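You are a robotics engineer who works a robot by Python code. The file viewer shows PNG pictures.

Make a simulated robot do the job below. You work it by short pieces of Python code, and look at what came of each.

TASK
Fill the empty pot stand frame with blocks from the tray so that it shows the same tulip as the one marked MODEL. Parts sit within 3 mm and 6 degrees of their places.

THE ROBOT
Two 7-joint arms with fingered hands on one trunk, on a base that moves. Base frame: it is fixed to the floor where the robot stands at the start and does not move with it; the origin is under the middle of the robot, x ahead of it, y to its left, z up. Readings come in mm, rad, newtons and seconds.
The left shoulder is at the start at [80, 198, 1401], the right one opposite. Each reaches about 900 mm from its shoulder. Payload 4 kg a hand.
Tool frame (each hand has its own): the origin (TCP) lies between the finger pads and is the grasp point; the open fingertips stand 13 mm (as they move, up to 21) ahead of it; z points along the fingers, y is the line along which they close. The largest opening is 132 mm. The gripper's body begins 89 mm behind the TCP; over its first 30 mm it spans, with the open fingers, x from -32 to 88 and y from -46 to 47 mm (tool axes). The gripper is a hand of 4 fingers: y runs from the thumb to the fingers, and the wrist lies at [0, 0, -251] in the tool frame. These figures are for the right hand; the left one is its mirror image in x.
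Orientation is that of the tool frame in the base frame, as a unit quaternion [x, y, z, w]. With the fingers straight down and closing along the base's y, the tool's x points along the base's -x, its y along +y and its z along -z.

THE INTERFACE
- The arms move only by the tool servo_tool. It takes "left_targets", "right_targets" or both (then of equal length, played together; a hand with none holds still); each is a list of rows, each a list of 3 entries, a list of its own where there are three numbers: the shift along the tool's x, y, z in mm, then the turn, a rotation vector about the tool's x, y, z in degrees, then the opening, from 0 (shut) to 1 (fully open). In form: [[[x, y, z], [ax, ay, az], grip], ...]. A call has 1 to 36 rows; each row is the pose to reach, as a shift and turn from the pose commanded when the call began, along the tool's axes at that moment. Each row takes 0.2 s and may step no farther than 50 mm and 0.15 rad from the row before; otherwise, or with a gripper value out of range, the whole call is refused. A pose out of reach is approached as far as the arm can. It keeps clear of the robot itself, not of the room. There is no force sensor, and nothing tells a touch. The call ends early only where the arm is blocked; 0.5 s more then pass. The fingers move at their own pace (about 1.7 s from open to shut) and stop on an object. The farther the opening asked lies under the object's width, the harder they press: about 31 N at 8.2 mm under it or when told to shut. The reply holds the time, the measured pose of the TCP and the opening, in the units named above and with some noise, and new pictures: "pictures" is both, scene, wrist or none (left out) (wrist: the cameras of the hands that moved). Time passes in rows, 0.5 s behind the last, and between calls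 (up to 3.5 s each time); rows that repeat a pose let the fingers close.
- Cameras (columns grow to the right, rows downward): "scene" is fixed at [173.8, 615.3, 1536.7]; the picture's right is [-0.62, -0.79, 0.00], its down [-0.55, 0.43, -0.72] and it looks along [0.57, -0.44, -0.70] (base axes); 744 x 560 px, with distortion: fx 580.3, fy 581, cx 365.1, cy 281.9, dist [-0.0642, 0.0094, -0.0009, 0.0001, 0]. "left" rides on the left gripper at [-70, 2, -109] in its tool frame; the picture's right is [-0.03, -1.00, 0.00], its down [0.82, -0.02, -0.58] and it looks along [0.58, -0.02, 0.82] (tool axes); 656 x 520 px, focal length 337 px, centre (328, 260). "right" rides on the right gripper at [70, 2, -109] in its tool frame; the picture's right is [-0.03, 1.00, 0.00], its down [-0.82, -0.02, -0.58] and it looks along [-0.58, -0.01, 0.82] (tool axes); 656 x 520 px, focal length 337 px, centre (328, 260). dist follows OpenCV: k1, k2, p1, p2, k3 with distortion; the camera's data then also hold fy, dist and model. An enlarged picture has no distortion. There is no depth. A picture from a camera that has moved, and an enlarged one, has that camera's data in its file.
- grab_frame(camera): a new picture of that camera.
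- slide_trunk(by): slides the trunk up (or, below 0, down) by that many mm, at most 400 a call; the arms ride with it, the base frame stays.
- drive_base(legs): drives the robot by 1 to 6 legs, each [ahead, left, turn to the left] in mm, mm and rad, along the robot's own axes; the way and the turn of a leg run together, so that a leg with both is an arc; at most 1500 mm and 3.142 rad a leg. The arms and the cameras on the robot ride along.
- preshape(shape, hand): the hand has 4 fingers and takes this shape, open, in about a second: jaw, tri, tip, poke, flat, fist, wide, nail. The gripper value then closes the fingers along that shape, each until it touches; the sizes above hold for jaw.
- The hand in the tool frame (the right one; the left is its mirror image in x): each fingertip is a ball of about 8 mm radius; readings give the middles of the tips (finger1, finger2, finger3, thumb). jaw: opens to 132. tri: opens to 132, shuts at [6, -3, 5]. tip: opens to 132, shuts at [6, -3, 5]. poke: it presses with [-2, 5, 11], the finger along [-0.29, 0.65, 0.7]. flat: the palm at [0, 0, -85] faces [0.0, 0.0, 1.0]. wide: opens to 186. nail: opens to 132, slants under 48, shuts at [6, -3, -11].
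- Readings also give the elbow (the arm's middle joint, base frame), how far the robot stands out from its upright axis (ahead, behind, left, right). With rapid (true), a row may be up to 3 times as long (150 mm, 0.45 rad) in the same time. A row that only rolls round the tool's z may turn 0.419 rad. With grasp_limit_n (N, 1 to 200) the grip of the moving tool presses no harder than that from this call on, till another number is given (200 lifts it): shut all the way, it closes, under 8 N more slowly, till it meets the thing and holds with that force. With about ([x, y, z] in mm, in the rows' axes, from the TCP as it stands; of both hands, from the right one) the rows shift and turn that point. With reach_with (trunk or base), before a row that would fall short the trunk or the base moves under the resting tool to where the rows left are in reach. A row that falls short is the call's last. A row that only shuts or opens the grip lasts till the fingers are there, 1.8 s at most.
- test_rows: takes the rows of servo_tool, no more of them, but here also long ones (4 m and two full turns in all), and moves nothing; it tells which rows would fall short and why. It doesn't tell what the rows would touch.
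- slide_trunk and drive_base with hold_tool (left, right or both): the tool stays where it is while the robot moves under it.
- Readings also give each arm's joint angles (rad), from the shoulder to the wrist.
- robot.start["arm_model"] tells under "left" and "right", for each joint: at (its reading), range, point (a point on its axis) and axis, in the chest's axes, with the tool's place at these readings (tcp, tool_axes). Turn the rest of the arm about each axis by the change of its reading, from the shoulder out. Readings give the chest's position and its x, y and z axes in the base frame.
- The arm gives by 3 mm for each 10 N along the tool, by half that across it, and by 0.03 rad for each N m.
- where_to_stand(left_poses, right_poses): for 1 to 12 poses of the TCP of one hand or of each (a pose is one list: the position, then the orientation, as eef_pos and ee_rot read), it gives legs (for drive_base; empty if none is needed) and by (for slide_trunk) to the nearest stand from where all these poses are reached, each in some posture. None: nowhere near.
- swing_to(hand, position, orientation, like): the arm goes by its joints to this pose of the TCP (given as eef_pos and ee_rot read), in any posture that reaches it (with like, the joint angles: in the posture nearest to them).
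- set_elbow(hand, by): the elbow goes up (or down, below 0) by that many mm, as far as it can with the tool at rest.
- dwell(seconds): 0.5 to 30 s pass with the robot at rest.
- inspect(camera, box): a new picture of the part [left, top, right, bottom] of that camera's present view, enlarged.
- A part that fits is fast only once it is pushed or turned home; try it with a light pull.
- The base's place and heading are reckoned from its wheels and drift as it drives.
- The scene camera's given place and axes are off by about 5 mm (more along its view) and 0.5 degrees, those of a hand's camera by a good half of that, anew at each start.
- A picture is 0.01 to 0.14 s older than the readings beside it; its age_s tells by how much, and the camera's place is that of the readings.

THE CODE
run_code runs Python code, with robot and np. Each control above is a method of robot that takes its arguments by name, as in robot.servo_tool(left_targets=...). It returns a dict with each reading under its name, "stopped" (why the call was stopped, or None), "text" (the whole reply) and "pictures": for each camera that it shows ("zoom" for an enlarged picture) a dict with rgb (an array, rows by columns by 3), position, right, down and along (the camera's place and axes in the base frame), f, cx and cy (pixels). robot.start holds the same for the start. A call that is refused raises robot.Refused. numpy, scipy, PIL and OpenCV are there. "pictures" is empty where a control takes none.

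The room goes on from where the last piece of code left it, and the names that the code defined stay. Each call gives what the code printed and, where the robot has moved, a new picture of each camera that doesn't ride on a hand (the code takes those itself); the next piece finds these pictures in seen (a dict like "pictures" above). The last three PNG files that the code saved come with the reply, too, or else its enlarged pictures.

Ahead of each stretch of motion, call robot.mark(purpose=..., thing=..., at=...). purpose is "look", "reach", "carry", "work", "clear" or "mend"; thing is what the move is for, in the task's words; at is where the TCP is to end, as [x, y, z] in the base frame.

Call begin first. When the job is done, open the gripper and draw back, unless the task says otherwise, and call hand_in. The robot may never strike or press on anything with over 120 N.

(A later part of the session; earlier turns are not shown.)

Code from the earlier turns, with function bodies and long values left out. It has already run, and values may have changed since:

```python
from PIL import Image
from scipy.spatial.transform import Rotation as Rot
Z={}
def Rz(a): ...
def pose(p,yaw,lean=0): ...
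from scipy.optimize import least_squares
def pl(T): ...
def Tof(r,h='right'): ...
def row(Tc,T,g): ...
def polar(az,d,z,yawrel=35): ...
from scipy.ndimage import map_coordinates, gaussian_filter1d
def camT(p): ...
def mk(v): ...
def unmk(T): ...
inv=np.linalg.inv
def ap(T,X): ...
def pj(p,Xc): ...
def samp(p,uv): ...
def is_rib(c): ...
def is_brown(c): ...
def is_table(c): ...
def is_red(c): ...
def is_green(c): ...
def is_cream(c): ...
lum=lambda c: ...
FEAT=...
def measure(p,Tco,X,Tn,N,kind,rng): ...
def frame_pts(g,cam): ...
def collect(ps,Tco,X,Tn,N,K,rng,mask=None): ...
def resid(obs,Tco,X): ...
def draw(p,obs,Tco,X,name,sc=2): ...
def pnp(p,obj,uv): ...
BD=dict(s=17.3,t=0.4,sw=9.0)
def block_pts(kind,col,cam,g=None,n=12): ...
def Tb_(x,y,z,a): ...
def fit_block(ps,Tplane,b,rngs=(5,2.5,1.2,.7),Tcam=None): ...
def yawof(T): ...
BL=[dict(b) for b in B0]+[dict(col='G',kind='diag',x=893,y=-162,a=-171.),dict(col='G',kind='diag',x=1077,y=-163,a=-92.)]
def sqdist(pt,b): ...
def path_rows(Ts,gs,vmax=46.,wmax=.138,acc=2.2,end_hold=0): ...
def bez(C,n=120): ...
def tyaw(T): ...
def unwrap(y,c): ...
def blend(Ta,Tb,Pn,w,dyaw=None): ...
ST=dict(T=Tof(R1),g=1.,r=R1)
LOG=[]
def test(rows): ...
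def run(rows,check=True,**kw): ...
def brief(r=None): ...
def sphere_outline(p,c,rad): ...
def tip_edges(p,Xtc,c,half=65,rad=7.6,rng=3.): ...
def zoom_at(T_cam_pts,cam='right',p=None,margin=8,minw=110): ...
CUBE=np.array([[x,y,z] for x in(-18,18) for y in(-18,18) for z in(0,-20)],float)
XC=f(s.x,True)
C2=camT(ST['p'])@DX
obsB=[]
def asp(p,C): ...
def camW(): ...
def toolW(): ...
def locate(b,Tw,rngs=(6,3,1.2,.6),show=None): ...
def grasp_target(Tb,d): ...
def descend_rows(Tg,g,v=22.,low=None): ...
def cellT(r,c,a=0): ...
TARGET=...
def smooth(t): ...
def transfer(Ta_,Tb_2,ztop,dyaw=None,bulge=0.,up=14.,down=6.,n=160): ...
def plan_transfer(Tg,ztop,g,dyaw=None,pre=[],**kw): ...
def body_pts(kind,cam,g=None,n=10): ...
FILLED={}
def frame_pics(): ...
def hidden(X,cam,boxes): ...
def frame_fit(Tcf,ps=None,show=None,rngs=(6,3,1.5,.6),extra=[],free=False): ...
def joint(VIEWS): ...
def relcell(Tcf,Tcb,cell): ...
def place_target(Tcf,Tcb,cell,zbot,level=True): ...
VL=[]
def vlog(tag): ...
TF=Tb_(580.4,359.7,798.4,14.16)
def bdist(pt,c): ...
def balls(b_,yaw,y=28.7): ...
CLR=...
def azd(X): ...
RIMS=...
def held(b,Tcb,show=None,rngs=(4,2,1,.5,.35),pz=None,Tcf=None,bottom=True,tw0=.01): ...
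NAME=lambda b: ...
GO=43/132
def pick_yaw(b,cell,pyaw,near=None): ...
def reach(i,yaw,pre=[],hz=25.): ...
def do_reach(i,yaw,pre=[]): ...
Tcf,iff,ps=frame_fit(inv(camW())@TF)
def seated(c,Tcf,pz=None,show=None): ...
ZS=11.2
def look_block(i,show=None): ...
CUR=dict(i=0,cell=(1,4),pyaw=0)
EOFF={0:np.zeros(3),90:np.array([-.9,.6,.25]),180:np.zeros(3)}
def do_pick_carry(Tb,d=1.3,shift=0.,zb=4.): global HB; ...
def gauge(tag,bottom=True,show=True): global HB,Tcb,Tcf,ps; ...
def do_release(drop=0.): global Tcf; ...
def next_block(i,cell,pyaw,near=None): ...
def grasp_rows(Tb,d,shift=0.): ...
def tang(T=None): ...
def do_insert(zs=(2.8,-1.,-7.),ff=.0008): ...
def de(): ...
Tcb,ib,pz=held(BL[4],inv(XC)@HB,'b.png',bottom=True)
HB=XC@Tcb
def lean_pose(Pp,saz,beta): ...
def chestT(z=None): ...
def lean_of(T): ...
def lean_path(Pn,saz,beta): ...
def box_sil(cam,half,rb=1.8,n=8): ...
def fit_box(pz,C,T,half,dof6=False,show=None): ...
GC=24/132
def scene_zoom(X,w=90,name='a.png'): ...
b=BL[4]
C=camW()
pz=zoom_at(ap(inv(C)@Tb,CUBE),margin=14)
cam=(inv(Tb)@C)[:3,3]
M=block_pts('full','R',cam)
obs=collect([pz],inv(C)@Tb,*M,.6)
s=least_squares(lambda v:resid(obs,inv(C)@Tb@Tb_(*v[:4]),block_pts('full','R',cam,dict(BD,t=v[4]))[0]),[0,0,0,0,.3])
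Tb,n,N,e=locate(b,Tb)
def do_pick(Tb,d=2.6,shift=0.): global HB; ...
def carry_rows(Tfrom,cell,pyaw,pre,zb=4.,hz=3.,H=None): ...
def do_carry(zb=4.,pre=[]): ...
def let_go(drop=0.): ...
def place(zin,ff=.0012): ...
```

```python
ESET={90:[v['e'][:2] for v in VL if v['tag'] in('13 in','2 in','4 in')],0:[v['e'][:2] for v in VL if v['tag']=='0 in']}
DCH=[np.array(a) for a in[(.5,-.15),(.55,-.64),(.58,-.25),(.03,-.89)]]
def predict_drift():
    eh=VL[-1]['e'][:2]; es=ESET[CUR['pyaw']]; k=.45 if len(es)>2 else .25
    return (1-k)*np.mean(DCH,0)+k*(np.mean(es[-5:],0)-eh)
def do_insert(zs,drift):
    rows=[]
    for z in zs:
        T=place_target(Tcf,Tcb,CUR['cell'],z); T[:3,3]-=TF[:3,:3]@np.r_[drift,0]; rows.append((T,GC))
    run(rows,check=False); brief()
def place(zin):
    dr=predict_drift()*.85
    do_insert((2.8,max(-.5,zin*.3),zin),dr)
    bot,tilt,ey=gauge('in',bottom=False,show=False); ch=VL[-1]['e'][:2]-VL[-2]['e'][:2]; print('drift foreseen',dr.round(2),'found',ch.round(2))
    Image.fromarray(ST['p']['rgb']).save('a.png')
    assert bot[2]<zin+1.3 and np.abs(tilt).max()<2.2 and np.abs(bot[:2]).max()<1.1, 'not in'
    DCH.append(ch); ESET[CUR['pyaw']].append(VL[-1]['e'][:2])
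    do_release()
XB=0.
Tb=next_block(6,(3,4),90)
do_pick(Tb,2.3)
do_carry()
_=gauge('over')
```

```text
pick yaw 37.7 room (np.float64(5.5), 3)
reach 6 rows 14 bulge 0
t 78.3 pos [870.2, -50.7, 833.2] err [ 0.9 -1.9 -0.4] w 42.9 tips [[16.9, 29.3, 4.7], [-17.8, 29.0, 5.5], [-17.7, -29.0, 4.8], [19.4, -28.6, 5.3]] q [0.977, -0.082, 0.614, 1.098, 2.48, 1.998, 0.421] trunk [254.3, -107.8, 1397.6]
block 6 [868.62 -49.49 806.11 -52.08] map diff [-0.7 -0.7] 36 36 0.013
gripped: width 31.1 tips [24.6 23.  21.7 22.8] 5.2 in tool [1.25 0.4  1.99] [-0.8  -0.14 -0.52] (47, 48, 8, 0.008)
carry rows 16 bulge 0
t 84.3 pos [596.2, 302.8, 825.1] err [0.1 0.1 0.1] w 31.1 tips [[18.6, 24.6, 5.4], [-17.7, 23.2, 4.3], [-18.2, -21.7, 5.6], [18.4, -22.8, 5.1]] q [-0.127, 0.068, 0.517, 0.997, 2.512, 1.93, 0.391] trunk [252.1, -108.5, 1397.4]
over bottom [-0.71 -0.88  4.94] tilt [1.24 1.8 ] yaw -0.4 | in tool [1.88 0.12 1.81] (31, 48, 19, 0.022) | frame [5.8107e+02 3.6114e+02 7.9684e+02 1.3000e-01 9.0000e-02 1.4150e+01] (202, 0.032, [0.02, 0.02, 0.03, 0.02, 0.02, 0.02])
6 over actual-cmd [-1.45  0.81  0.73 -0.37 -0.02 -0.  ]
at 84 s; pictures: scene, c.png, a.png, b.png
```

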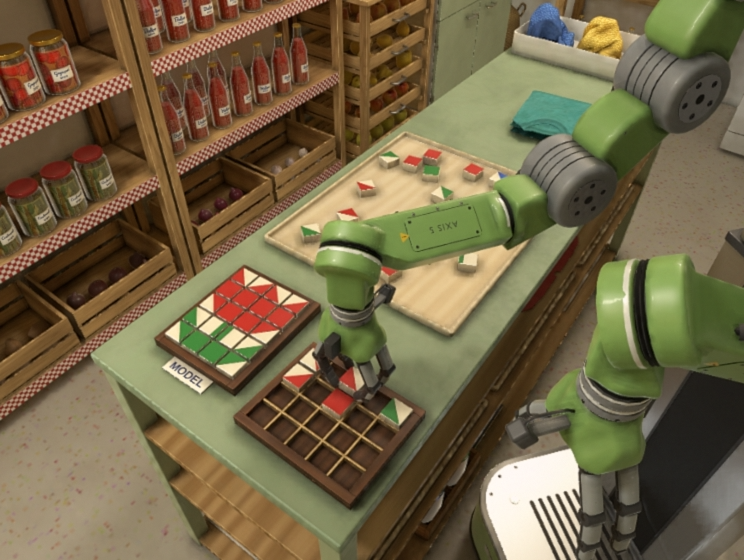

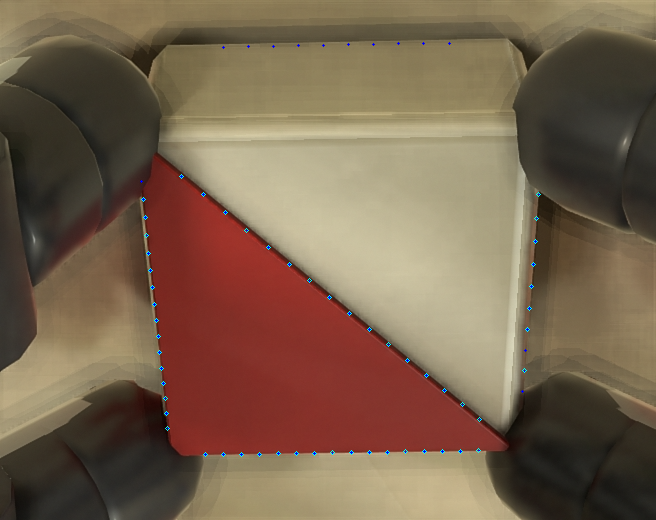

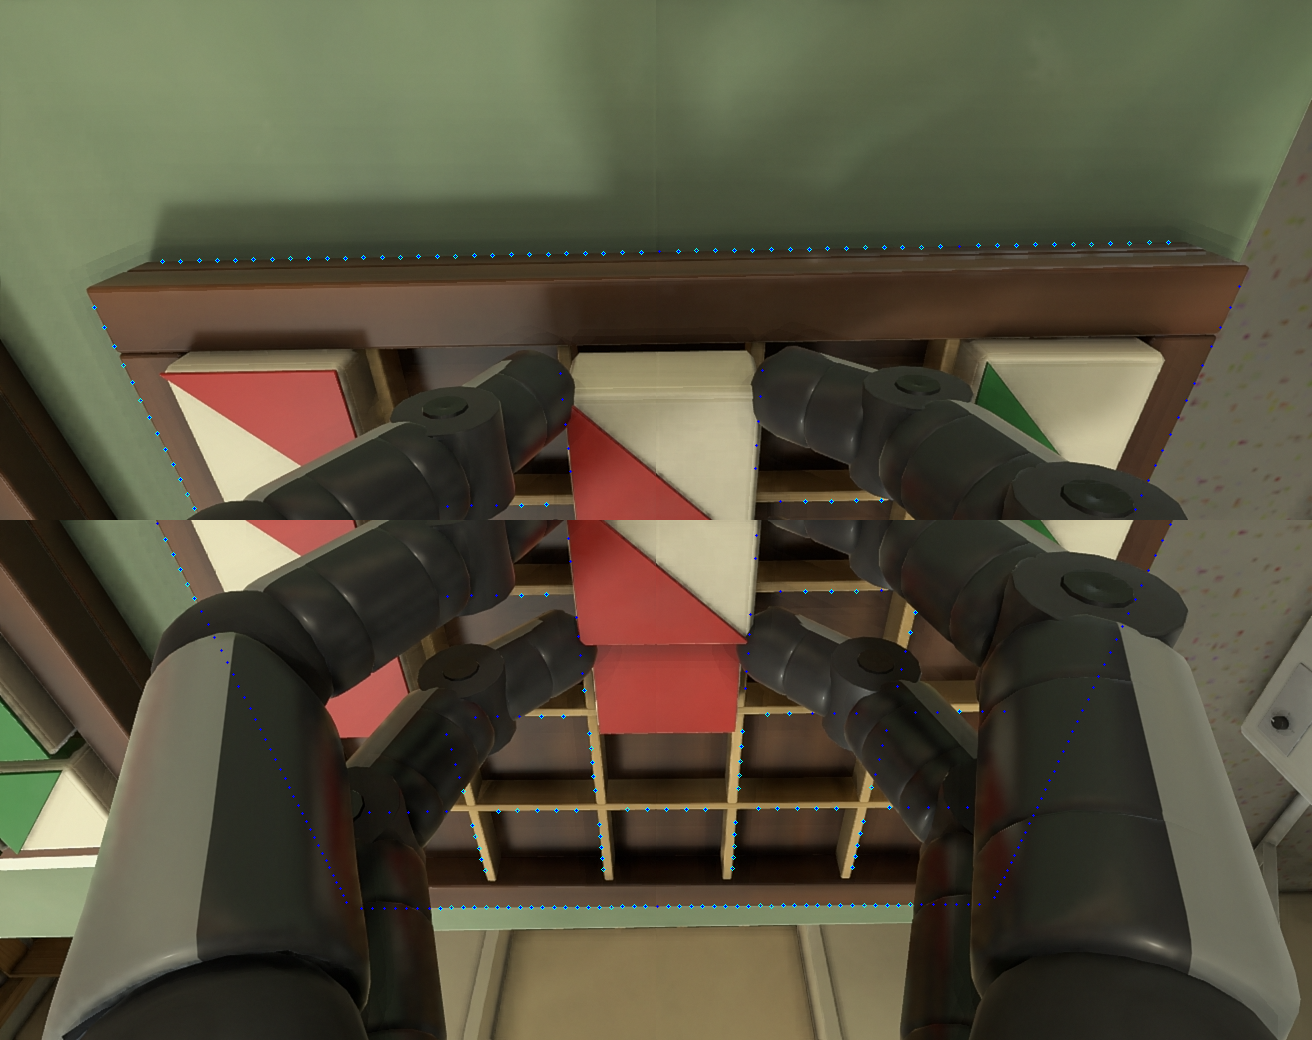

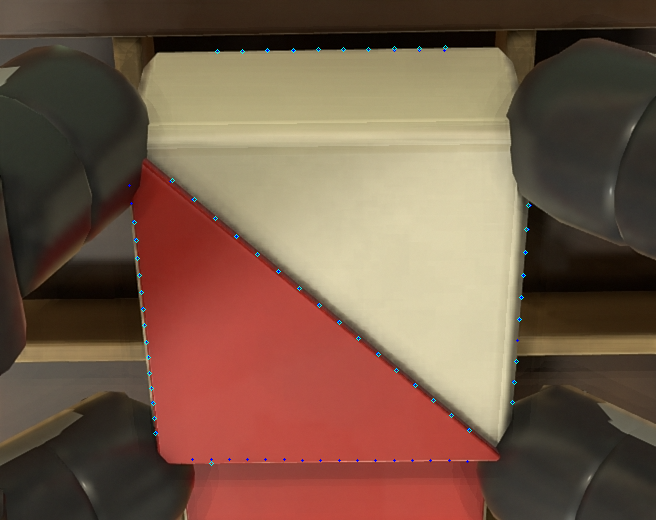

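```python
ST['p']=robot.grab_frame(camera='right')['pictures']['right']
pz=zoom_at(ap(Tcb,CUBE),margin=12)
print(pz['rgb'][452:470,300:340].mean(1).round().astype(int).tolist())
def measure_same(p,Tco,X,Tn,N,col,rng):
    """far paint edge against the same colour: thin bright line or a step"""
    Xc=ap(Tco,X); uv=pj(p,Xc); t=pj(p,ap(Tco,X+Tn*.1))-uv; t/=np.linalg.norm(t,axis=1)[:,None]
    n=np.c_[t[:,1],-t[:,0]]; n*=np.sign(((pj(p,ap(Tco,X+N*.1))-uv)*n).sum(1))[:,None]
    ppm=p['f']/np.median(Xc[:,2]); Rr=max(3,min(rng,2.)*ppm); s=np.arange(-np.ceil(Rr+6),np.ceil(Rr+6)+.01,.5)
    G=uv[:,None,None]+s[None,:,None,None]*n[:,None,None]+np.arange(-8,9.)[None,None,:,None]*t[:,None,None]
    C=samp(p,G).mean(2); F=lum(C); rdg=-gaussian_filter1d(F,2.,axis=1,order=2); tin=FEAT[col][1]
    good=np.roll(tin(C),10,1)&np.roll(tin(C),-10,1)&(np.abs(s)<=Rr)&(rdg>.35)
    i=np.argmax(np.where(good,rdg,-1),1); a=np.arange(len(i))
    return uv+(s[i]+.8)[:,None]*n,n,good[a,i]
def paint_obs(pz,T,M,rng,cam):
    obs=collect([pz],T,*M,rng); got=np.concatenate([o[1] for o in obs]) if obs else np.array([],int)
    far=((cam-M[0])*M[2]).sum(1)<-25; idx=np.array([k for k in np.where(far)[0] if k not in got],int)
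    if len(idx)>3:
        m,n,ok=measure_same(pz,T,M[0][idx],M[1][idx],M[2][idx],M[3][0],rng)
        if ok.sum()>3: obs.append((pz,idx[ok],m[ok],n[ok]))
    return obs
def held(b,Tcb,show=None,rngs=(4,2,1,.5,.35),pz=None,Tcf=None,bottom=True,tw0=.01):
    pz=pz or zoom_at(ap(Tcb,CUBE),margin=12); T=Tcb.copy()
    for rng in rngs:
        cam=inv(T)[:3,3]; M=block_pts(b['kind'],b['col'],cam,n=16); Mb=body_pts(b['kind'],cam)
        side=(np.abs(Mb[2][:,2])<.3)&~Mb[4]; bot=Mb[4]&bottom
        if Tcf is not None and bottom:
            boxes=[(cellT(*c)[:3,3]+[-19,-19,-10],cellT(*c)[:3,3]+[19,19,10.6]) for c in FILLED]+RIMS
            bot=bot&~hidden(ap(inv(Tcf)@T,Mb[0]),inv(Tcf)[:3,3],boxes)
        obs=paint_obs(pz,T,M,rng,cam); ob=collect([pz],T,*Mb[:4],min(max(rng,.8),1.5),bot) if rng<3 else []
        if rng<.6: ob+=collect([pz],T,*Mb[:4],rng,side)
        tw=.3 if rng>1.5 else tw0
        def f(v):
            D=T@mk(v); tl=unmk(inv(Tcb)@D)[3:5]
            return np.r_[resid(obs,D,M[0]),.5*resid(ob,D,Mb[0]) if ob else [],v[[0,1,2,5]]*.003,tl*tw]
        s=least_squares(f,np.zeros(6),loss='cauchy',f_scale=max(.08,rng/8)); T=T@mk(s.x)
    if show: draw(pz,obs+ob,T,np.vstack([M[0],Mb[0]]),show,1)
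    n=sum(len(o[1]) for o in obs)
    return T,(n,len(M[0]),sum(len(o[1]) for o in ob),round(float(np.median(np.abs(s.fun[:-6]))),3)),pz
VL.pop()
_=gauge('over')
```

```text
[[168, 67, 57], [168, 66, 56], [168, 66, 57], [168, 66, 56], [168, 66, 57], [169, 66, 57], [169, 66, 57], [169, 66, 56], [169, 66, 56], [169, 66, 56], [169, 66, 56], [169, 66, 56], [168, 65, 55], [168, 66, 55], [178, 82, 70], [160, 75, 64], [129, 54, 45], [123, 53, 46]]
over bottom [-0.38 -0.83  5.25] tilt [-0.01  1.37] yaw -0.5 | in tool [1.98 0.24 1.48] (47, 48, 20, 0.034) | frame [5.8107e+02 3.6114e+02 7.9684e+02 1.3000e-01 9.0000e-02 1.4150e+01] (205, 0.033, [0.02, 0.02, 0.03, 0.02, 0.02, 0.01])
6 over actual-cmd [-1.45  0.8   0.73 -0.37 -0.02 -0.  ]
at 84 s; pictures: a.png, b.png
```

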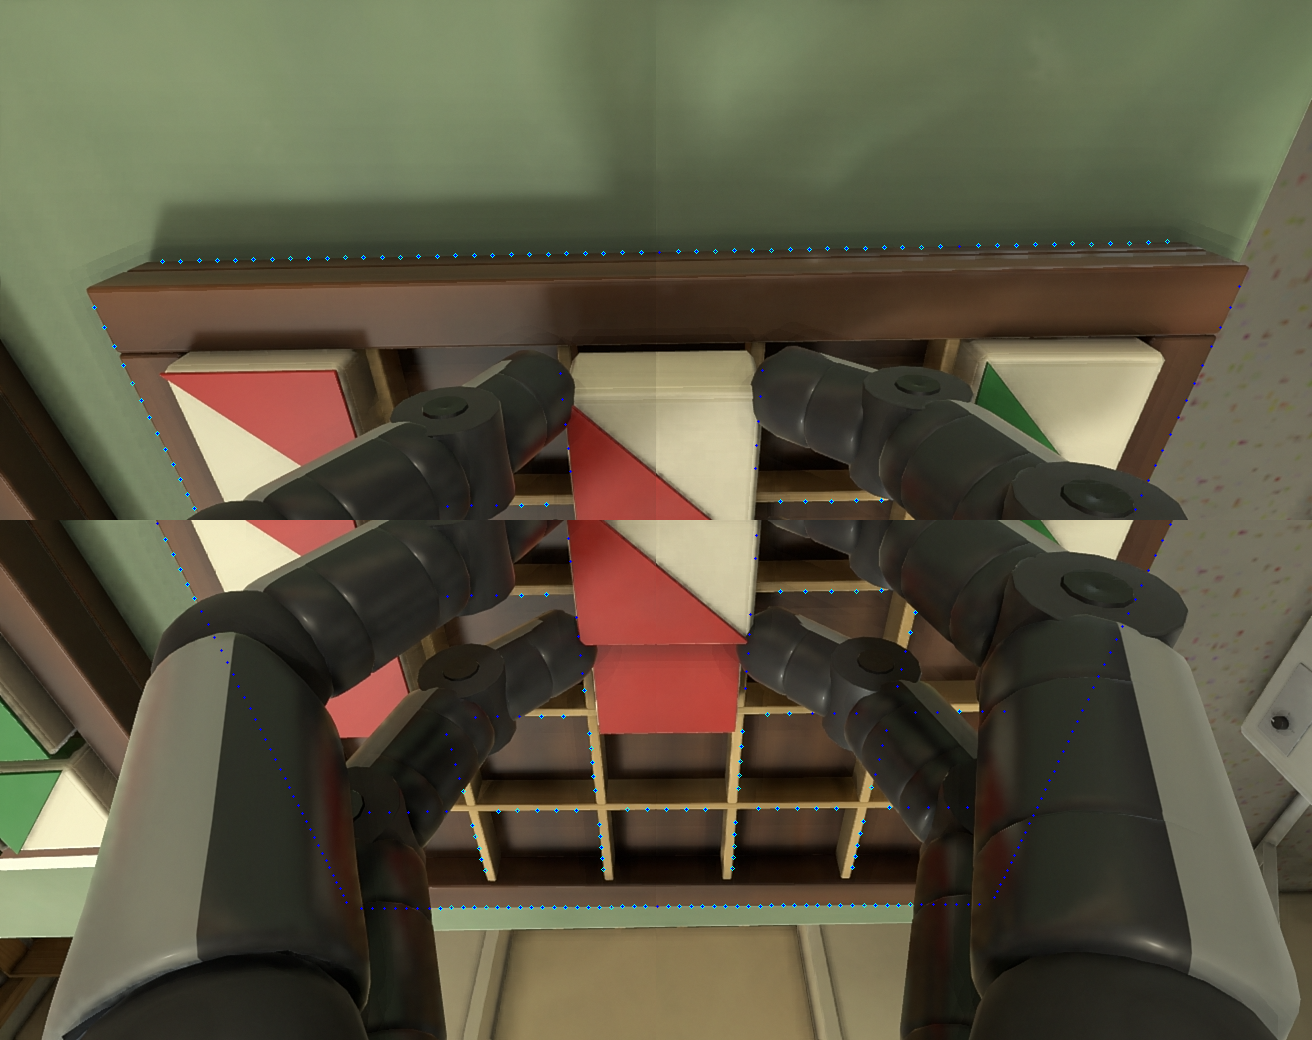

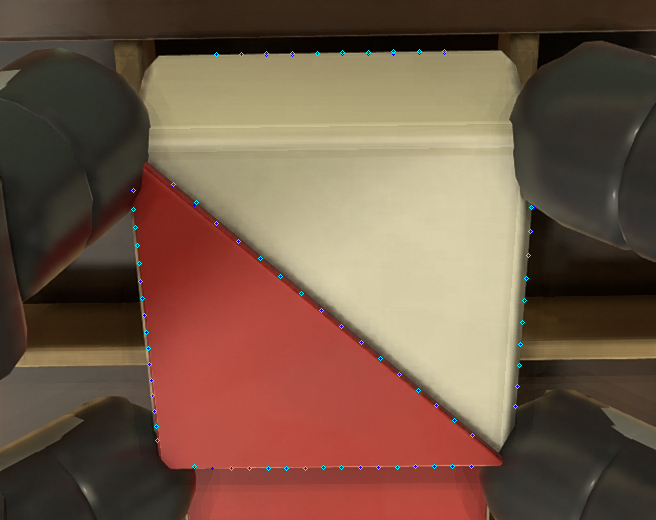

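```python
def place_target(Tcf,Tcb,cell,zbot,level=True):
    bot,tilt,ey,D=relcell(Tcf,Tcb,cell)
    Tcell_tool=inv(Tcf@cellT(*cell))@inv(XC); Rc=Rz(-ey)
    if level and np.linalg.norm(tilt)>2.5: Rc=Rc@Rot.align_vectors([[0,0,1]],[D[:3,2]])[0].as_matrix()
    M=np.eye(4); M[:3,:3]=Rc; M[:3,3]=np.array([0,0,zbot])-Rc@bot
    return ST['T']@inv(Tcell_tool)@M@Tcell_tool
place(-4.)
```

```text
t 85.4 pos [595.7, 303.2, 818.3] err [ 0.1 -0.8  2.6] w 31.0 tips [[18.6, 24.6, 5.4], [-17.5, 22.0, 3.6], [-18.2, -21.7, 5.6], [18.4, -22.8, 5.1]] q [-0.124, 0.087, 0.49, 0.979, 2.539, 1.89, 0.4] trunk [252.1, -109.0, 1397.4]
in bottom [ 0.17  2.23 -5.34] tilt [ 0.42 -2.56] yaw -0.48 | in tool [ 1.9  -0.16  3.55] (46, 48, 9, 0.022) | frame [5.7995e+02 3.6003e+02 7.9799e+02 1.6000e-01 1.3000e-01 1.4270e+01] (191, 0.03, [0.02, 0.02, 0.03, 0.02, 0.02, 0.01])
6 in actual-cmd [-0.93  0.96  1.45 -0.    0.31 -0.03]
drift foreseen [ 0.56 -0.5 ] found [0.52 0.16]
Traceback (most recent call last):
  File "code61", line 8, in <module>
    place(-4.)
    ~~~~~^^^^^
  File "code59", line 17, in place
    assert bot[2]<zin+1.3 and np.abs(tilt).max()<2.2 and np.abs(bot[:2]).max()<1.1, 'not in'
           ^^^^^^^^^^^^^^^^^^^^^^^^^^^^^^^^^^^^^^^^^^^^^^^^^^^^^^^^^^^^^^^^^^^^^^^
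AssertionError: not in
at 85 s; pictures: scene, a.png
```

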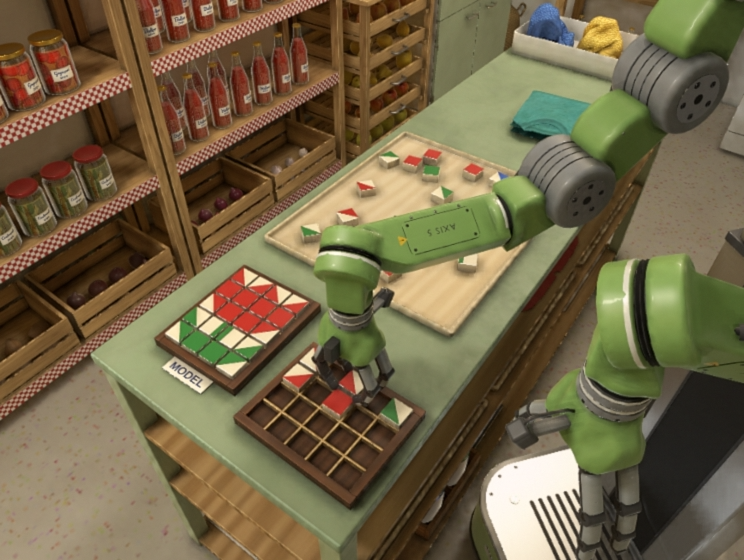

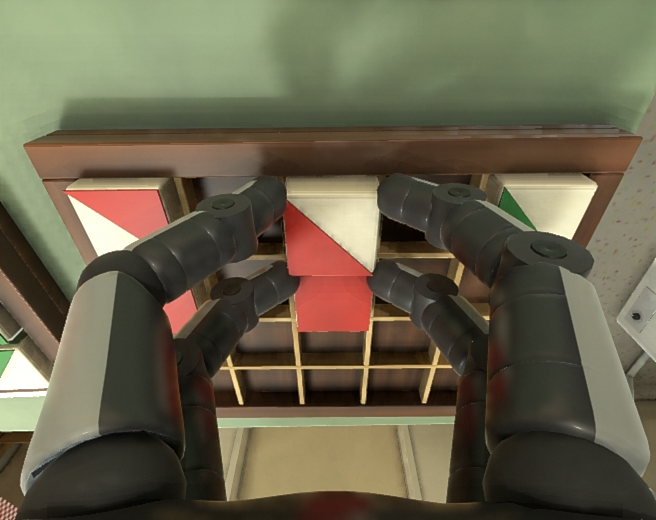

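```python
T_,ib,pz=held(BL[6],inv(XC)@VL[-2]['hb'],'b.png',bottom=False,tw0=.3); print(ib,(XC@T_)[:3,3].round(2),[np.round(a,2) for a in relcell(Tcf,T_,(3,4))[:3]])
Image.fromarray(pz['rgb']).resize((1312,1040),Image.BICUBIC).save('c.png')
_=scene_zoom(ST['T'][:3,3]-[0,0,8],w=80)
```

```text
(46, 48, 7, 0.019) [2.63 0.12 1.91] [array([-0.03,  0.63, -3.72]), array([ 0.26, -0.18]), np.float64(-0.93)]
at 85 s; pictures: b.png, c.png, a.png
```

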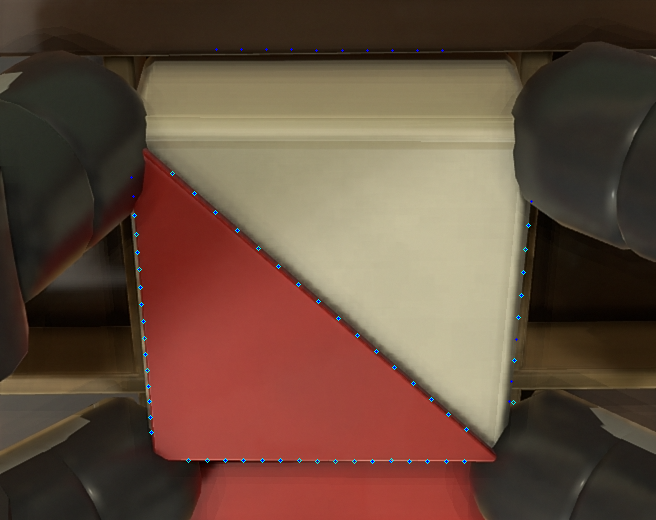

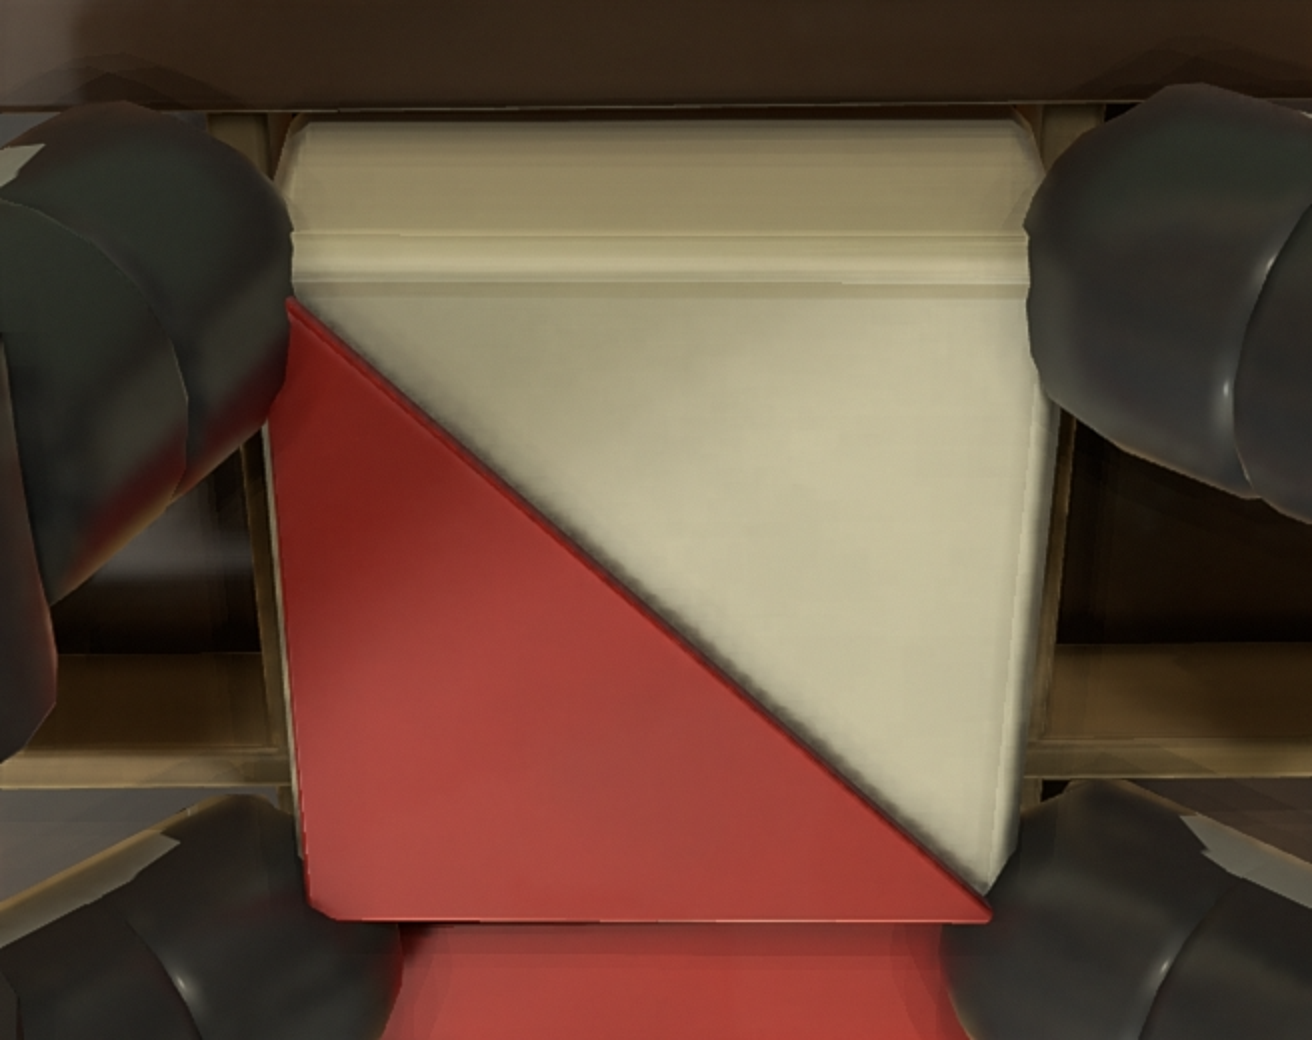

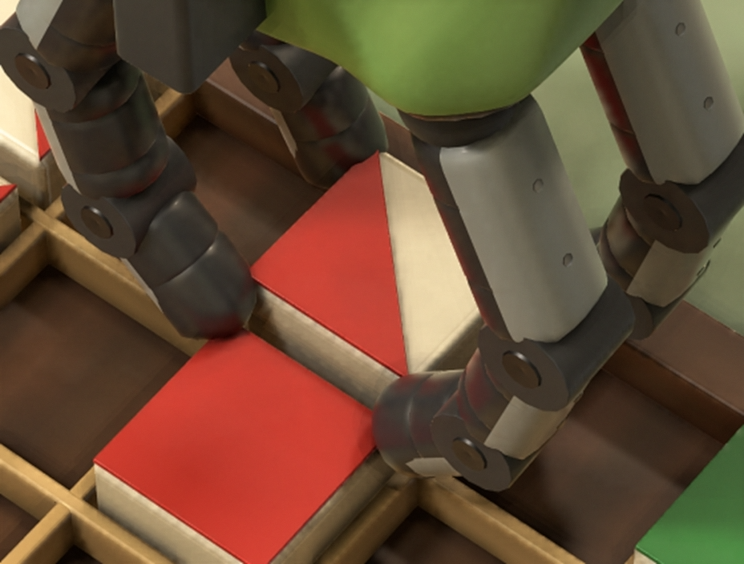

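```python
do_release()
print('neighbour',seated((3,3),Tcf))
for L in LOG:
    if L['r']['right_width']<37 and L['T'][1,3]<150: print(L['T'][:3,3].round(1),round(tyaw(L['T']),1))
```

```text
seated (3, 4) [0.18 0.84 9.09] [1.78 0.07 0.41] (48, 48, 10, 0.02)
Traceback (most recent call last):
  File "code63", line 2, in <module>
    do_release()
    ~~~~~~~~~~^^
  File "code40", line 11, in do_release
    if not ok: raise RuntimeError('not seated')
               ^^^^^^^^^^^^^^^^^^^^^^^^^^^^^^^^
RuntimeError: not seated
at 88 s; pictures: scene, c.png
```

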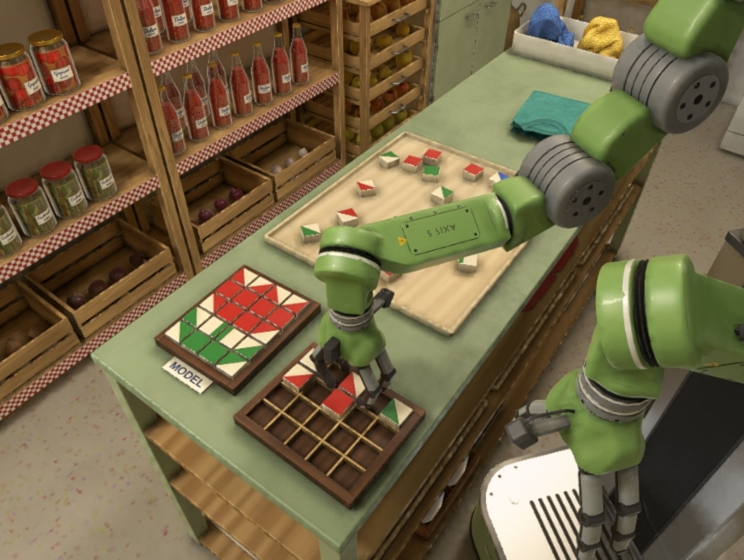

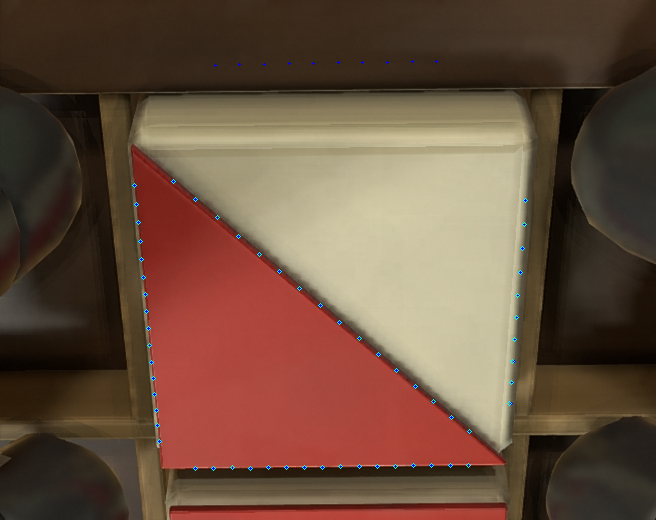

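```python
BD.update(t=0.5)
def edges_of(b,pz,T,rng,bottom=True,Tcf=None):
    """list of (label, model points, obs) per edge"""
    cam=inv(T)[:3,3]; M=block_pts(b['kind'],b['col'],cam,n=16); Mb=body_pts(b['kind'],cam); out=[]
    o1=collect([pz],T,*M,rng); got=set(np.concatenate([o[1] for o in o1]).tolist()) if o1 else set()
    obs=paint_obs(pz,T,M,rng,cam)
    if obs:
        idx=np.concatenate([o[1] for o in obs]); m=np.vstack([o[2] for o in obs]); n=np.vstack([o[3] for o in obs])
        for nn in np.unique(M[2].round(2),axis=0):
            k=np.abs(M[2][idx]-nn).sum(1)<.05
            if k.sum()<3: continue
            X=M[0][idx[k]]; lab='near' if X[0,2]<-.01 else ('paint' if np.mean([j in got for j in idx[k]])>.5 else 'same')
            if lab=='near' and abs(nn[0]*nn[1])>.1: lab='hyp'
            out.append((lab,X,m[k],n[k]))
    side=(np.abs(Mb[2][:,2])<.3)&~Mb[4]; bot=Mb[4]&bottom
    if Tcf is not None and bottom:
        boxes=[(cellT(*c)[:3,3]+[-19,-19,-10],cellT(*c)[:3,3]+[19,19,10.6]) for c in FILLED]+RIMS
        bot=bot&~hidden(ap(inv(Tcf)@T,Mb[0]),inv(Tcf)[:3,3],boxes)
    for lab,msk,r_ in (('bottom',bot,min(max(rng,.8),1.5)),('side',side,.4)):
        if (lab=='bottom' and rng>2.5) or (lab=='side' and rng>.6): continue
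        for p_,idx,m,n in collect([pz],T,*Mb[:4],r_,msk):
            for e in np.unique(idx//10):
                k=idx//10==e
                if k.sum()>=4: out.append((lab,Mb[0][idx[k]],m[k],n[k]))
    return out,len(M[0])
def eres(pz,T,e):
    Xc=ap(T,e[1]); return ((pj(pz,Xc)-e[2])*e[3]).sum(1)*Xc[:,2]/pz['f']
def report(b,pz,T,bottom):
    for rng in (1.,.5):
        E,_=edges_of(b,pz,T,rng,bottom)
        use=[e for e in E if e[0] in('paint','side','same')]
        s=least_squares(lambda v:np.r_[np.concatenate([eres(pz,T@Tb_(*v),e) for e in use]),.03*np.concatenate([eres(pz,T@Tb_(*v),e) for e in E])],np.zeros(4),loss='cauchy',f_scale=.1); T=T@Tb_(*s.x)
    return T,[(e[0],len(e[1]),round(float(np.median(eres(pz,T,e))),2)) for e in E]
Tcf,iff,ps=frame_fit(inv(camW())@TF)
for c in [(3,4),(3,3)]:
    T=Tcf@cellT(*c,TARGET[c][2])@Tb_(0,0,ZS,0); pz=zoom_at(ap(T,CUBE),margin=12)
    T,rp=report(dict(col='R',kind=TARGET[c][1]),pz,T,False); print(c,unmk(inv(Tcf@cellT(*c))@T).round(2),rp)
for i in (13,14,0):
    T=inv(C2)@[o[4] for o in obsB if o[0]==i and o[1]==1][0]
    T,rp=report(BL[i],Z['c%d'%i],T,True); print(i,unmk(C2@T).round(2),rp)
```

```text
(3, 4) [-0.06  0.02 10.73  0.   -0.    0.13] [('hyp', 16, -0.02), ('paint', 16, -0.0), ('paint', 16, -0.0), ('side', 8, -0.0)]
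(3, 3) [-5.600e-01 -3.200e-01  1.131e+01  0.000e+00 -0.000e+00  1.000e-02] [('paint', 16, -0.0), ('near', 16, -0.22), ('paint', 16, -0.0), ('paint', 16, 0.0)]
13 [640.67  30.79 805.07   0.    -0.   -30.27] [('hyp', 16, 0.04), ('paint', 16, -0.0), ('paint', 16, -0.0), ('bottom', 10, -0.21), ('side', 10, -0.0)]
14 [693.65 -49.47 805.36   0.    -0.    39.64] [('near', 16, 0.08), ('paint', 8, 0.0), ('near', 8, 0.08), ('paint', 16, -0.0), ('bottom', 10, -0.06), ('bottom', 4, -0.04)]
0 [694.82  85.87 805.22  -0.    -0.   -67.91] [('hyp', 14, 0.01), ('paint', 15, 0.0), ('near', 11, -0.0), ('bottom', 10, 0.02), ('bottom', 10, -0.09)]
at 88 s; pictures: 392_zoom.png, 393_zoom.png, 394_zoom.png
```

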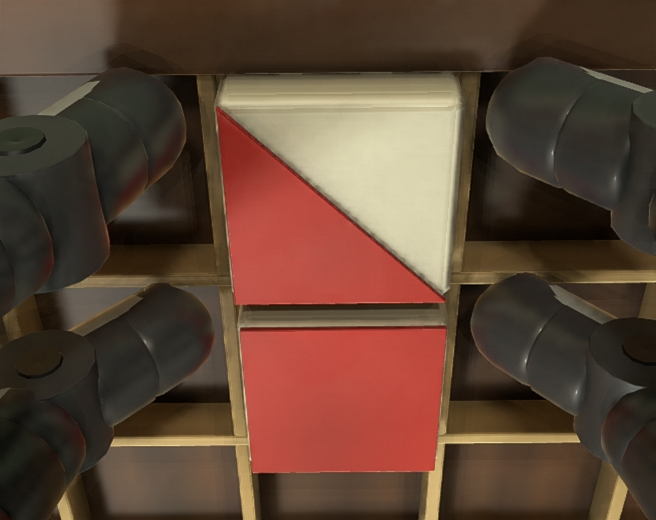

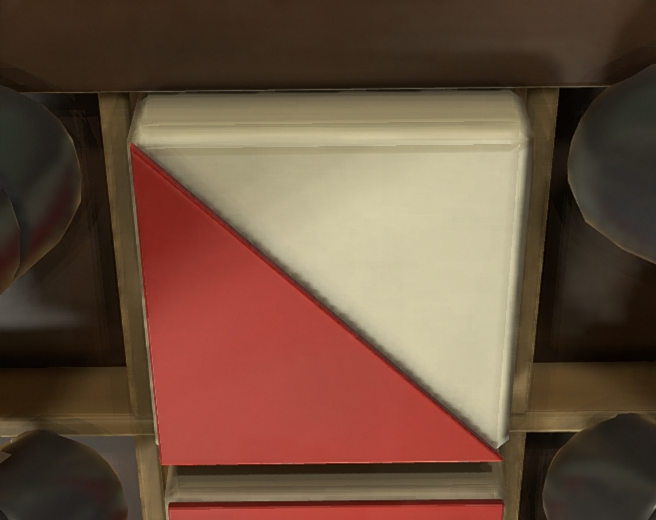

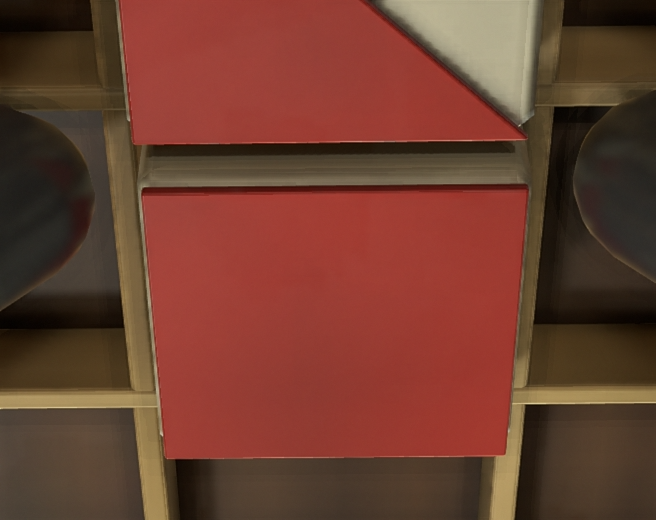

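```python
SIG=dict(paint=.03,same=.07,near=.12,hyp=.1,bottom=.08,side=.08); OFFS=dict(bottom=-.1)
TK=dict(full=.85,diag=.45,stripe=.4)
def held(b,Tcb,show=None,rngs=(4,2,1,.5,.35),pz=None,Tcf=None,bottom=True,tw0=None,st=1.,level=None):
    """st: how far (deg) the tilt may be expected to differ from the guess"""
    if tw0 is not None: st=1. if tw0<.02 else .5
    BD['t']=TK[b['kind']]; pz=pz or zoom_at(ap(Tcb,CUBE),margin=12); T=Tcb.copy()
    for rng in rngs:
        E,N=edges_of(b,pz,T,rng,bottom,Tcf)
        if not E: raise RuntimeError('block not seen')
        sp=max(.04,rng/8); stt=min(st,.2) if rng>1.5 else st
        def f(v):
            D=T@mk(v[:6]); tl=unmk(inv(Tcb)@D)[3:5]
            return np.r_[np.concatenate([(eres(pz,D,e)-OFFS.get(e[0],0)-v[6+k])/sp for k,e in enumerate(E)]),v[6:]/[SIG[e[0]] for e in E],tl/stt,v[[0,1,2,5]]/20]
        npt=sum(len(e[1]) for e in E)
        def rho(z):
            o=np.array([z,np.ones_like(z),np.zeros_like(z)]); t_=1+z[:npt]; o[0,:npt]=np.log(t_); o[1,:npt]=1/t_; o[2,:npt]=-1/t_**2; return o
        s=least_squares(f,np.zeros(6+len(E)),loss=rho); T=T@mk(s.x[:6])
    if show: draw(pz,[(pz,None,e[2],e[3]) for e in E],T,np.vstack([e[1] for e in E]),show,1)
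    n=sum(len(e[1]) for e in E if e[0] not in('side','bottom'))
    return T,(n,N,' '.join(f'{e[0][:2]}{s.x[6+k]:+.2f}' for k,e in enumerate(E)),round(float(np.median(np.abs(s.fun[:npt]))*sp),3)),pz
def locate(b,Tw,rngs=(5,2.5,1.2,.5,.35),show=None):
    C=camW(); T,ib,pz=held(b,inv(C)@Tw,show,rngs,st=.1); T=C@T
    return Tb_(*T[:3,3],yawof(T)),ib[0],ib[1],ib[3]
def seated(c,Tcf,pz=None,show=None):
    col,kind,a=TARGET[c]; bb=dict(col=col,kind=kind); T=Tcf@cellT(*c,a)@Tb_(0,0,11,0)
    T,ib,pz=held(bb,T,show,pz=pz,bottom=False,st=.3,rngs=(2,1,.5,.35)); D=inv(Tcf@cellT(*c,a))@T
    return unmk(inv(Tcf@cellT(*c))@T)[:3].round(2),unmk(D)[3:].round(2),ib
ZS=11.05
print(seated((3,4),Tcf),seated((3,3),Tcf))
for L in LOG:
    if L['r']['right_width']<37 and L['T'][1,3]<150: print(L['T'][:3,3].round(1),round(tyaw(L['T']),1))
for b_ in BL:
    if b_['id']!=4: b_['X']=np.array([b_['x']-10.2+.009*b_['y'],b_['y']+.7])
i=17; b=BL[i]; yaw=b['A']
for y in (28.7,27,26,24):
    print(y,[[round(bdist(p_,BL[j])-7.8,1) for p_ in balls(b,yaw,y)] for j in (16,22)])
```

```text
(array([-0.07, -0.02, 10.77]), array([ 0.06, -0.12,  0.09]), (48, 48, 'hy-0.02 pa-0.00 pa+0.00 si+0.01', 0.01)) (array([-0.56, -0.32, 11.32]), array([-0.01,  0.03,  0.03]), (64, 64, 'pa+0.00 ne-0.01 pa-0.00 pa+0.00', 0.006))
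[641.4  30.5 810.6] 59.5
[696.2  86.3 811.1] 112.0
[ 718.5 -109.9  809.6] 57.8
[ 754.2 -180.6  810.8] 94.3
[869.4 -47.8 809.1] 37.9
28.7 [[np.float64(-0.9), np.float64(41.0), np.float64(29.3), np.float64(61.4)], [np.float64(80.4), np.float64(32.7), np.float64(74.6), np.float64(17.4)]]
27 [[np.float64(0.0), np.float64(39.4), np.float64(30.2), np.float64(60.3)], [np.float64(78.9), np.float64(33.7), np.float64(72.9), np.float64(19.1)]]
26 [[np.float64(0.6), np.float64(38.5), np.float64(30.8), np.float64(59.6)], [np.float64(77.9), np.float64(34.4), np.float64(71.9), np.float64(20.1)]]
24 [[np.float64(1.6), np.float64(36.6), np.float64(31.9), np.float64(58.3)], [np.float64(76.1), np.float64(35.7), np.float64(69.9), np.float64(22.0)]]
at 88 s; pictures: 395_zoom.png, 396_zoom.png
```

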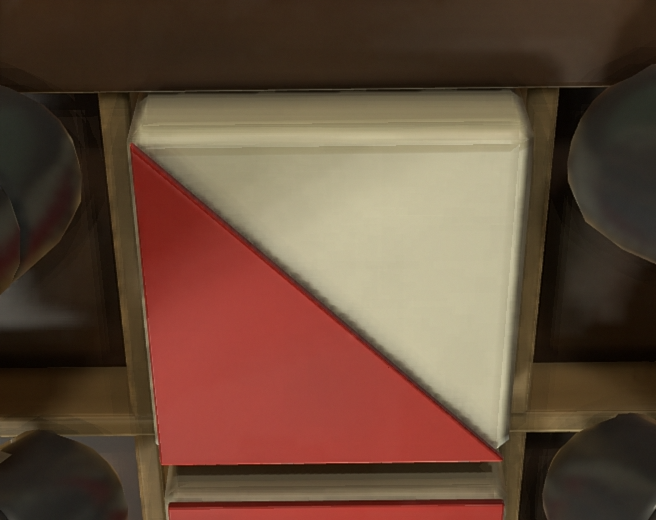

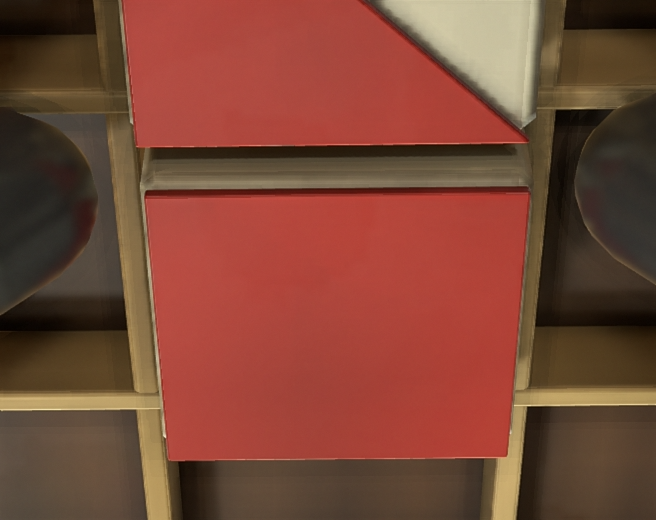

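```python
FG=8; ZG=811.8      # commanded TCP height for a grip 0 mm deep
def reach(i,yaw,z,pre=[]):
    b=BL[i]; Tg=pose([*b['X'],z],yaw); Ts0=pre[-1][0] if pre else ST['T']
    dy=yaw-unwrap(tyaw(Ts0),60)
    for bul in (0,15,30,45,60,80,100,125,150):
        Ts,w,vm=transfer(Ts0,Tg,842,dy,bul,up=16,down=max(2,828-z))
        rows=pre+[(T,GO) for T,_ in path_rows(Ts,0,vmax=vm,acc=2.)]
        t=test(rows)
        if t.startswith('every'): return rows,bul,Tg
    raise RuntimeError(t)
def next_block(i,cell,pyaw,near=None,above=18.,d=2.3):
    CUR.update(i=i,cell=cell,pyaw=pyaw,d=d)
    assert TARGET[cell][:2]==(BL[i]['col'],BL[i]['kind']) and cell not in FILLED and not BL[i].get('gone')
    yaw=pick_yaw(BL[i],cell,pyaw,near); k=int(round((yaw-BL[i]['A'])/90))%2
    rows,bul,Tg=reach(i,yaw,ZG-d+above)
    print('pick yaw',round(yaw,1),'room',min((round(float(v),1),j) for j,v in CLR[i,k].items() if not BL[j].get('gone')),'rows',len(rows),'bulge',bul)
    robot.mark(purpose='reach',thing=NAME(BL[i]),at=[round(float(v),1) for v in(*Tg[:2,3],ZG-d)])
    run(rows,check=False)
    return see_block()
def see_block():
    i=CUR['i']; b=BL[i]; Tb,n,N,e=locate(b,Tb_(*b['X'],806.8,b['A']),show='b.png')
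    Tg,dp,dy=grasp_target(Tb,CUR['d']); H=inv(toolW())@Tb
    print('block',i,'in tool',H[:3,3].round(2),'turn',round(dy,2),'cmd-map',(Tg[:2,3]-b['X']).round(1),'z',round(Tg[2,3]+CUR['d'],1),n,N,e)
    assert n>=.7*N and e<.05 and abs(Tb[2,3]-806.8)<4
    return Tb
def go_down(Tb,shift=0.):
    Tg,dp,dy=grasp_target(Tb,CUR['d']); Tg=Tg@Tb_(-XB,shift,0,0); assert np.abs(dp[:2]).max()<8 and abs(dy)<4
    run(descend_rows(Tg,ST['g'],v=14)); return see_block()
def close_on(Tb):
    global HB
    i,cell,pyaw,d=CUR['i'],CUR['cell'],CUR['pyaw'],CUR['d']
    Tg,dp,dy=grasp_target(Tb,d); H=inv(toolW())@Tb; assert np.abs(dp).max()<5 and abs(dy)<3
    if abs(H[0,3]-XB)<.35 and abs(H[1,3])<1.4 and abs(dp[2])<.6 and abs(dy)<.8: Tg=ST['T']; pre=[]
    else: Tg=Tg@Tb_(-XB,0,0,0); pre=[(Tg,ST['g'])]*2
    pre=pre+[(Tg,GC),(Tg,GC)]
    carry_rows(Tg,cell,pyaw,pre,4.,4.1-d)
    HB=inv(pose([0,0,0],tyaw(toolW())+dy))@Tb_(0,0,-(4.3-d),yawof(Tb))
    run(pre,check=False,grasp_limit_n=FG); r=ST['r']; tips=np.array(r['right_fingertips'])
    Tcb,ib,pz=held(BL[i],inv(XC)@HB,'c.png',st=.7); H=XC@Tcb
    print('gripped: width',r['right_width'],'tips',np.abs(tips[:,1]).round(1),tips[:,2].mean().round(1),'in tool',H[:3,3].round(2),unmk(inv(HB)@H)[3:].round(2),ib)
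    HB=H
    assert 28<r['right_width']<37 and abs(H[0,3])<1.3 and H[2,3]<4.0 and ib[0]>.6*ib[1] and 21.5<np.abs(tips[:,1]).mean()<24.7
XB=0.
Tb=next_block(17,(5,3),90,near=70)
Tb=go_down(Tb,-1.)
close_on(Tb)
```

```text
pick yaw 66.5 room (-1.0, 16) rows 14 bulge 0
block 17 in tool [ 0.29  0.73 20.45] turn -0.28 cmd-map [-0.8  0. ] z 811.8 64 64 0.005
block 17 in tool [0.36 0.45 2.22] turn -0.32 cmd-map [-0.5 -0.5] z 811.9 64 64 0.007
gripped: width 30.9 tips [25.1 22.3 23.7 22.8] 4.8 in tool [0.3  0.1  1.64] [ 0.19 -0.41 -1.37] (63, 64, 'ne+0.07 pa-0.01 pa-0.01 pa+0.01 bo+0.05', 0.006)
at 94 s; pictures: scene, b.png, c.png
```

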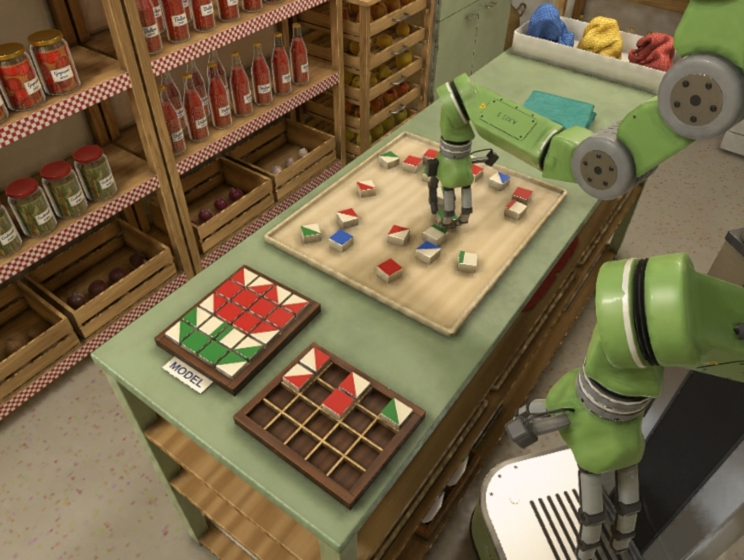

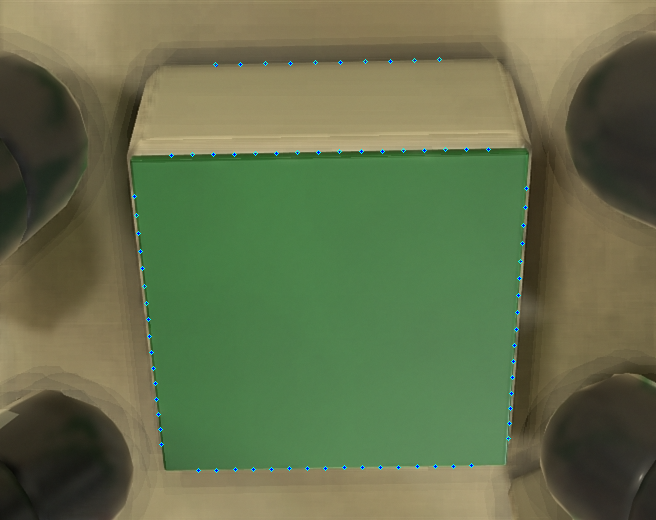

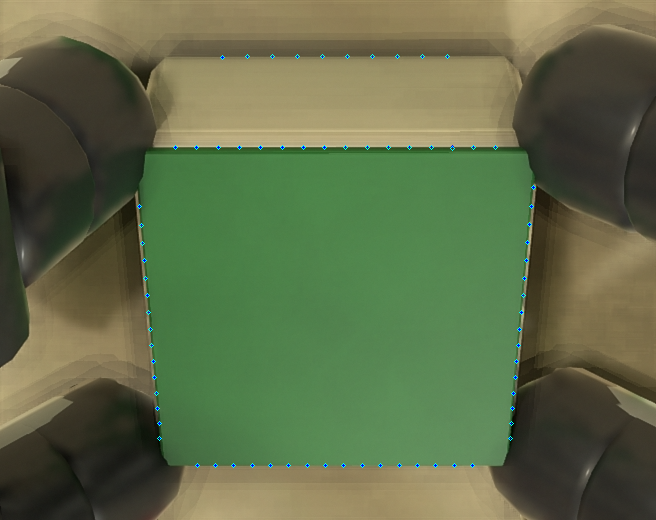

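```python
def gauge(tag,bottom=True,show=True):
    global Tcf,Tcb,HB,ps
    i,cell=CUR['i'],CUR['cell']
    Tcf,iff,ps=frame_fit(inv(camW())@TF,show='a.png' if show else None)
    Tcb,ib,pz=held(BL[i],inv(XC)@HB,'b.png',Tcf=Tcf,bottom=bottom,st=.8 if bottom else .4); HB=XC@Tcb
    bot,tilt,ey,D=relcell(Tcf,Tcb,cell)
    print(tag,'bottom',bot.round(2),'tilt',tilt.round(2),'yaw',round(ey,2),'| in tool',HB[:3,3].round(2),ib,'| frame',unmk(camW()@Tcf)[[0,1,2,5]].round(1),iff); vlog(f'{i} {tag}')
    assert ib[0]>.6*ib[1] and ib[3]<.05 and max(iff[2][:2])<.15
    return bot,tilt,ey
do_carry()
_=gauge('over',show=False)
```

```text
carry rows 18 bulge 0
t 98.2 pos [511.0, 320.0, 823.4] err [ 2.3 -0.9 -1.2] w 30.9 tips [[18.0, 25.1, 5.1], [-17.7, 22.3, 4.7], [-18.7, -23.7, 4.5], [18.8, -22.8, 5.0]] q [-0.326, 0.094, 0.454, 1.031, 2.52, 1.922, 0.579] trunk [252.4, -107.4, 1402.2]
over bottom [0.35 0.28 3.82] tilt [ 0.33 -0.56] yaw -0.25 | in tool [ 0.01 -0.12  1.78] (64, 64, 'ne+0.04 pa-0.02 pa-0.02 pa+0.02 bo+0.12', 0.009) | frame [581.4 360.  797.9  14.1] (190, 0.03, [0.02, 0.01, 0.04, 0.03, 0.01, 0.01])
17 over actual-cmd [-0.65  0.18 -0.03 -0.15  0.07 -0.02]
at 98 s; pictures: scene, b.png
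```

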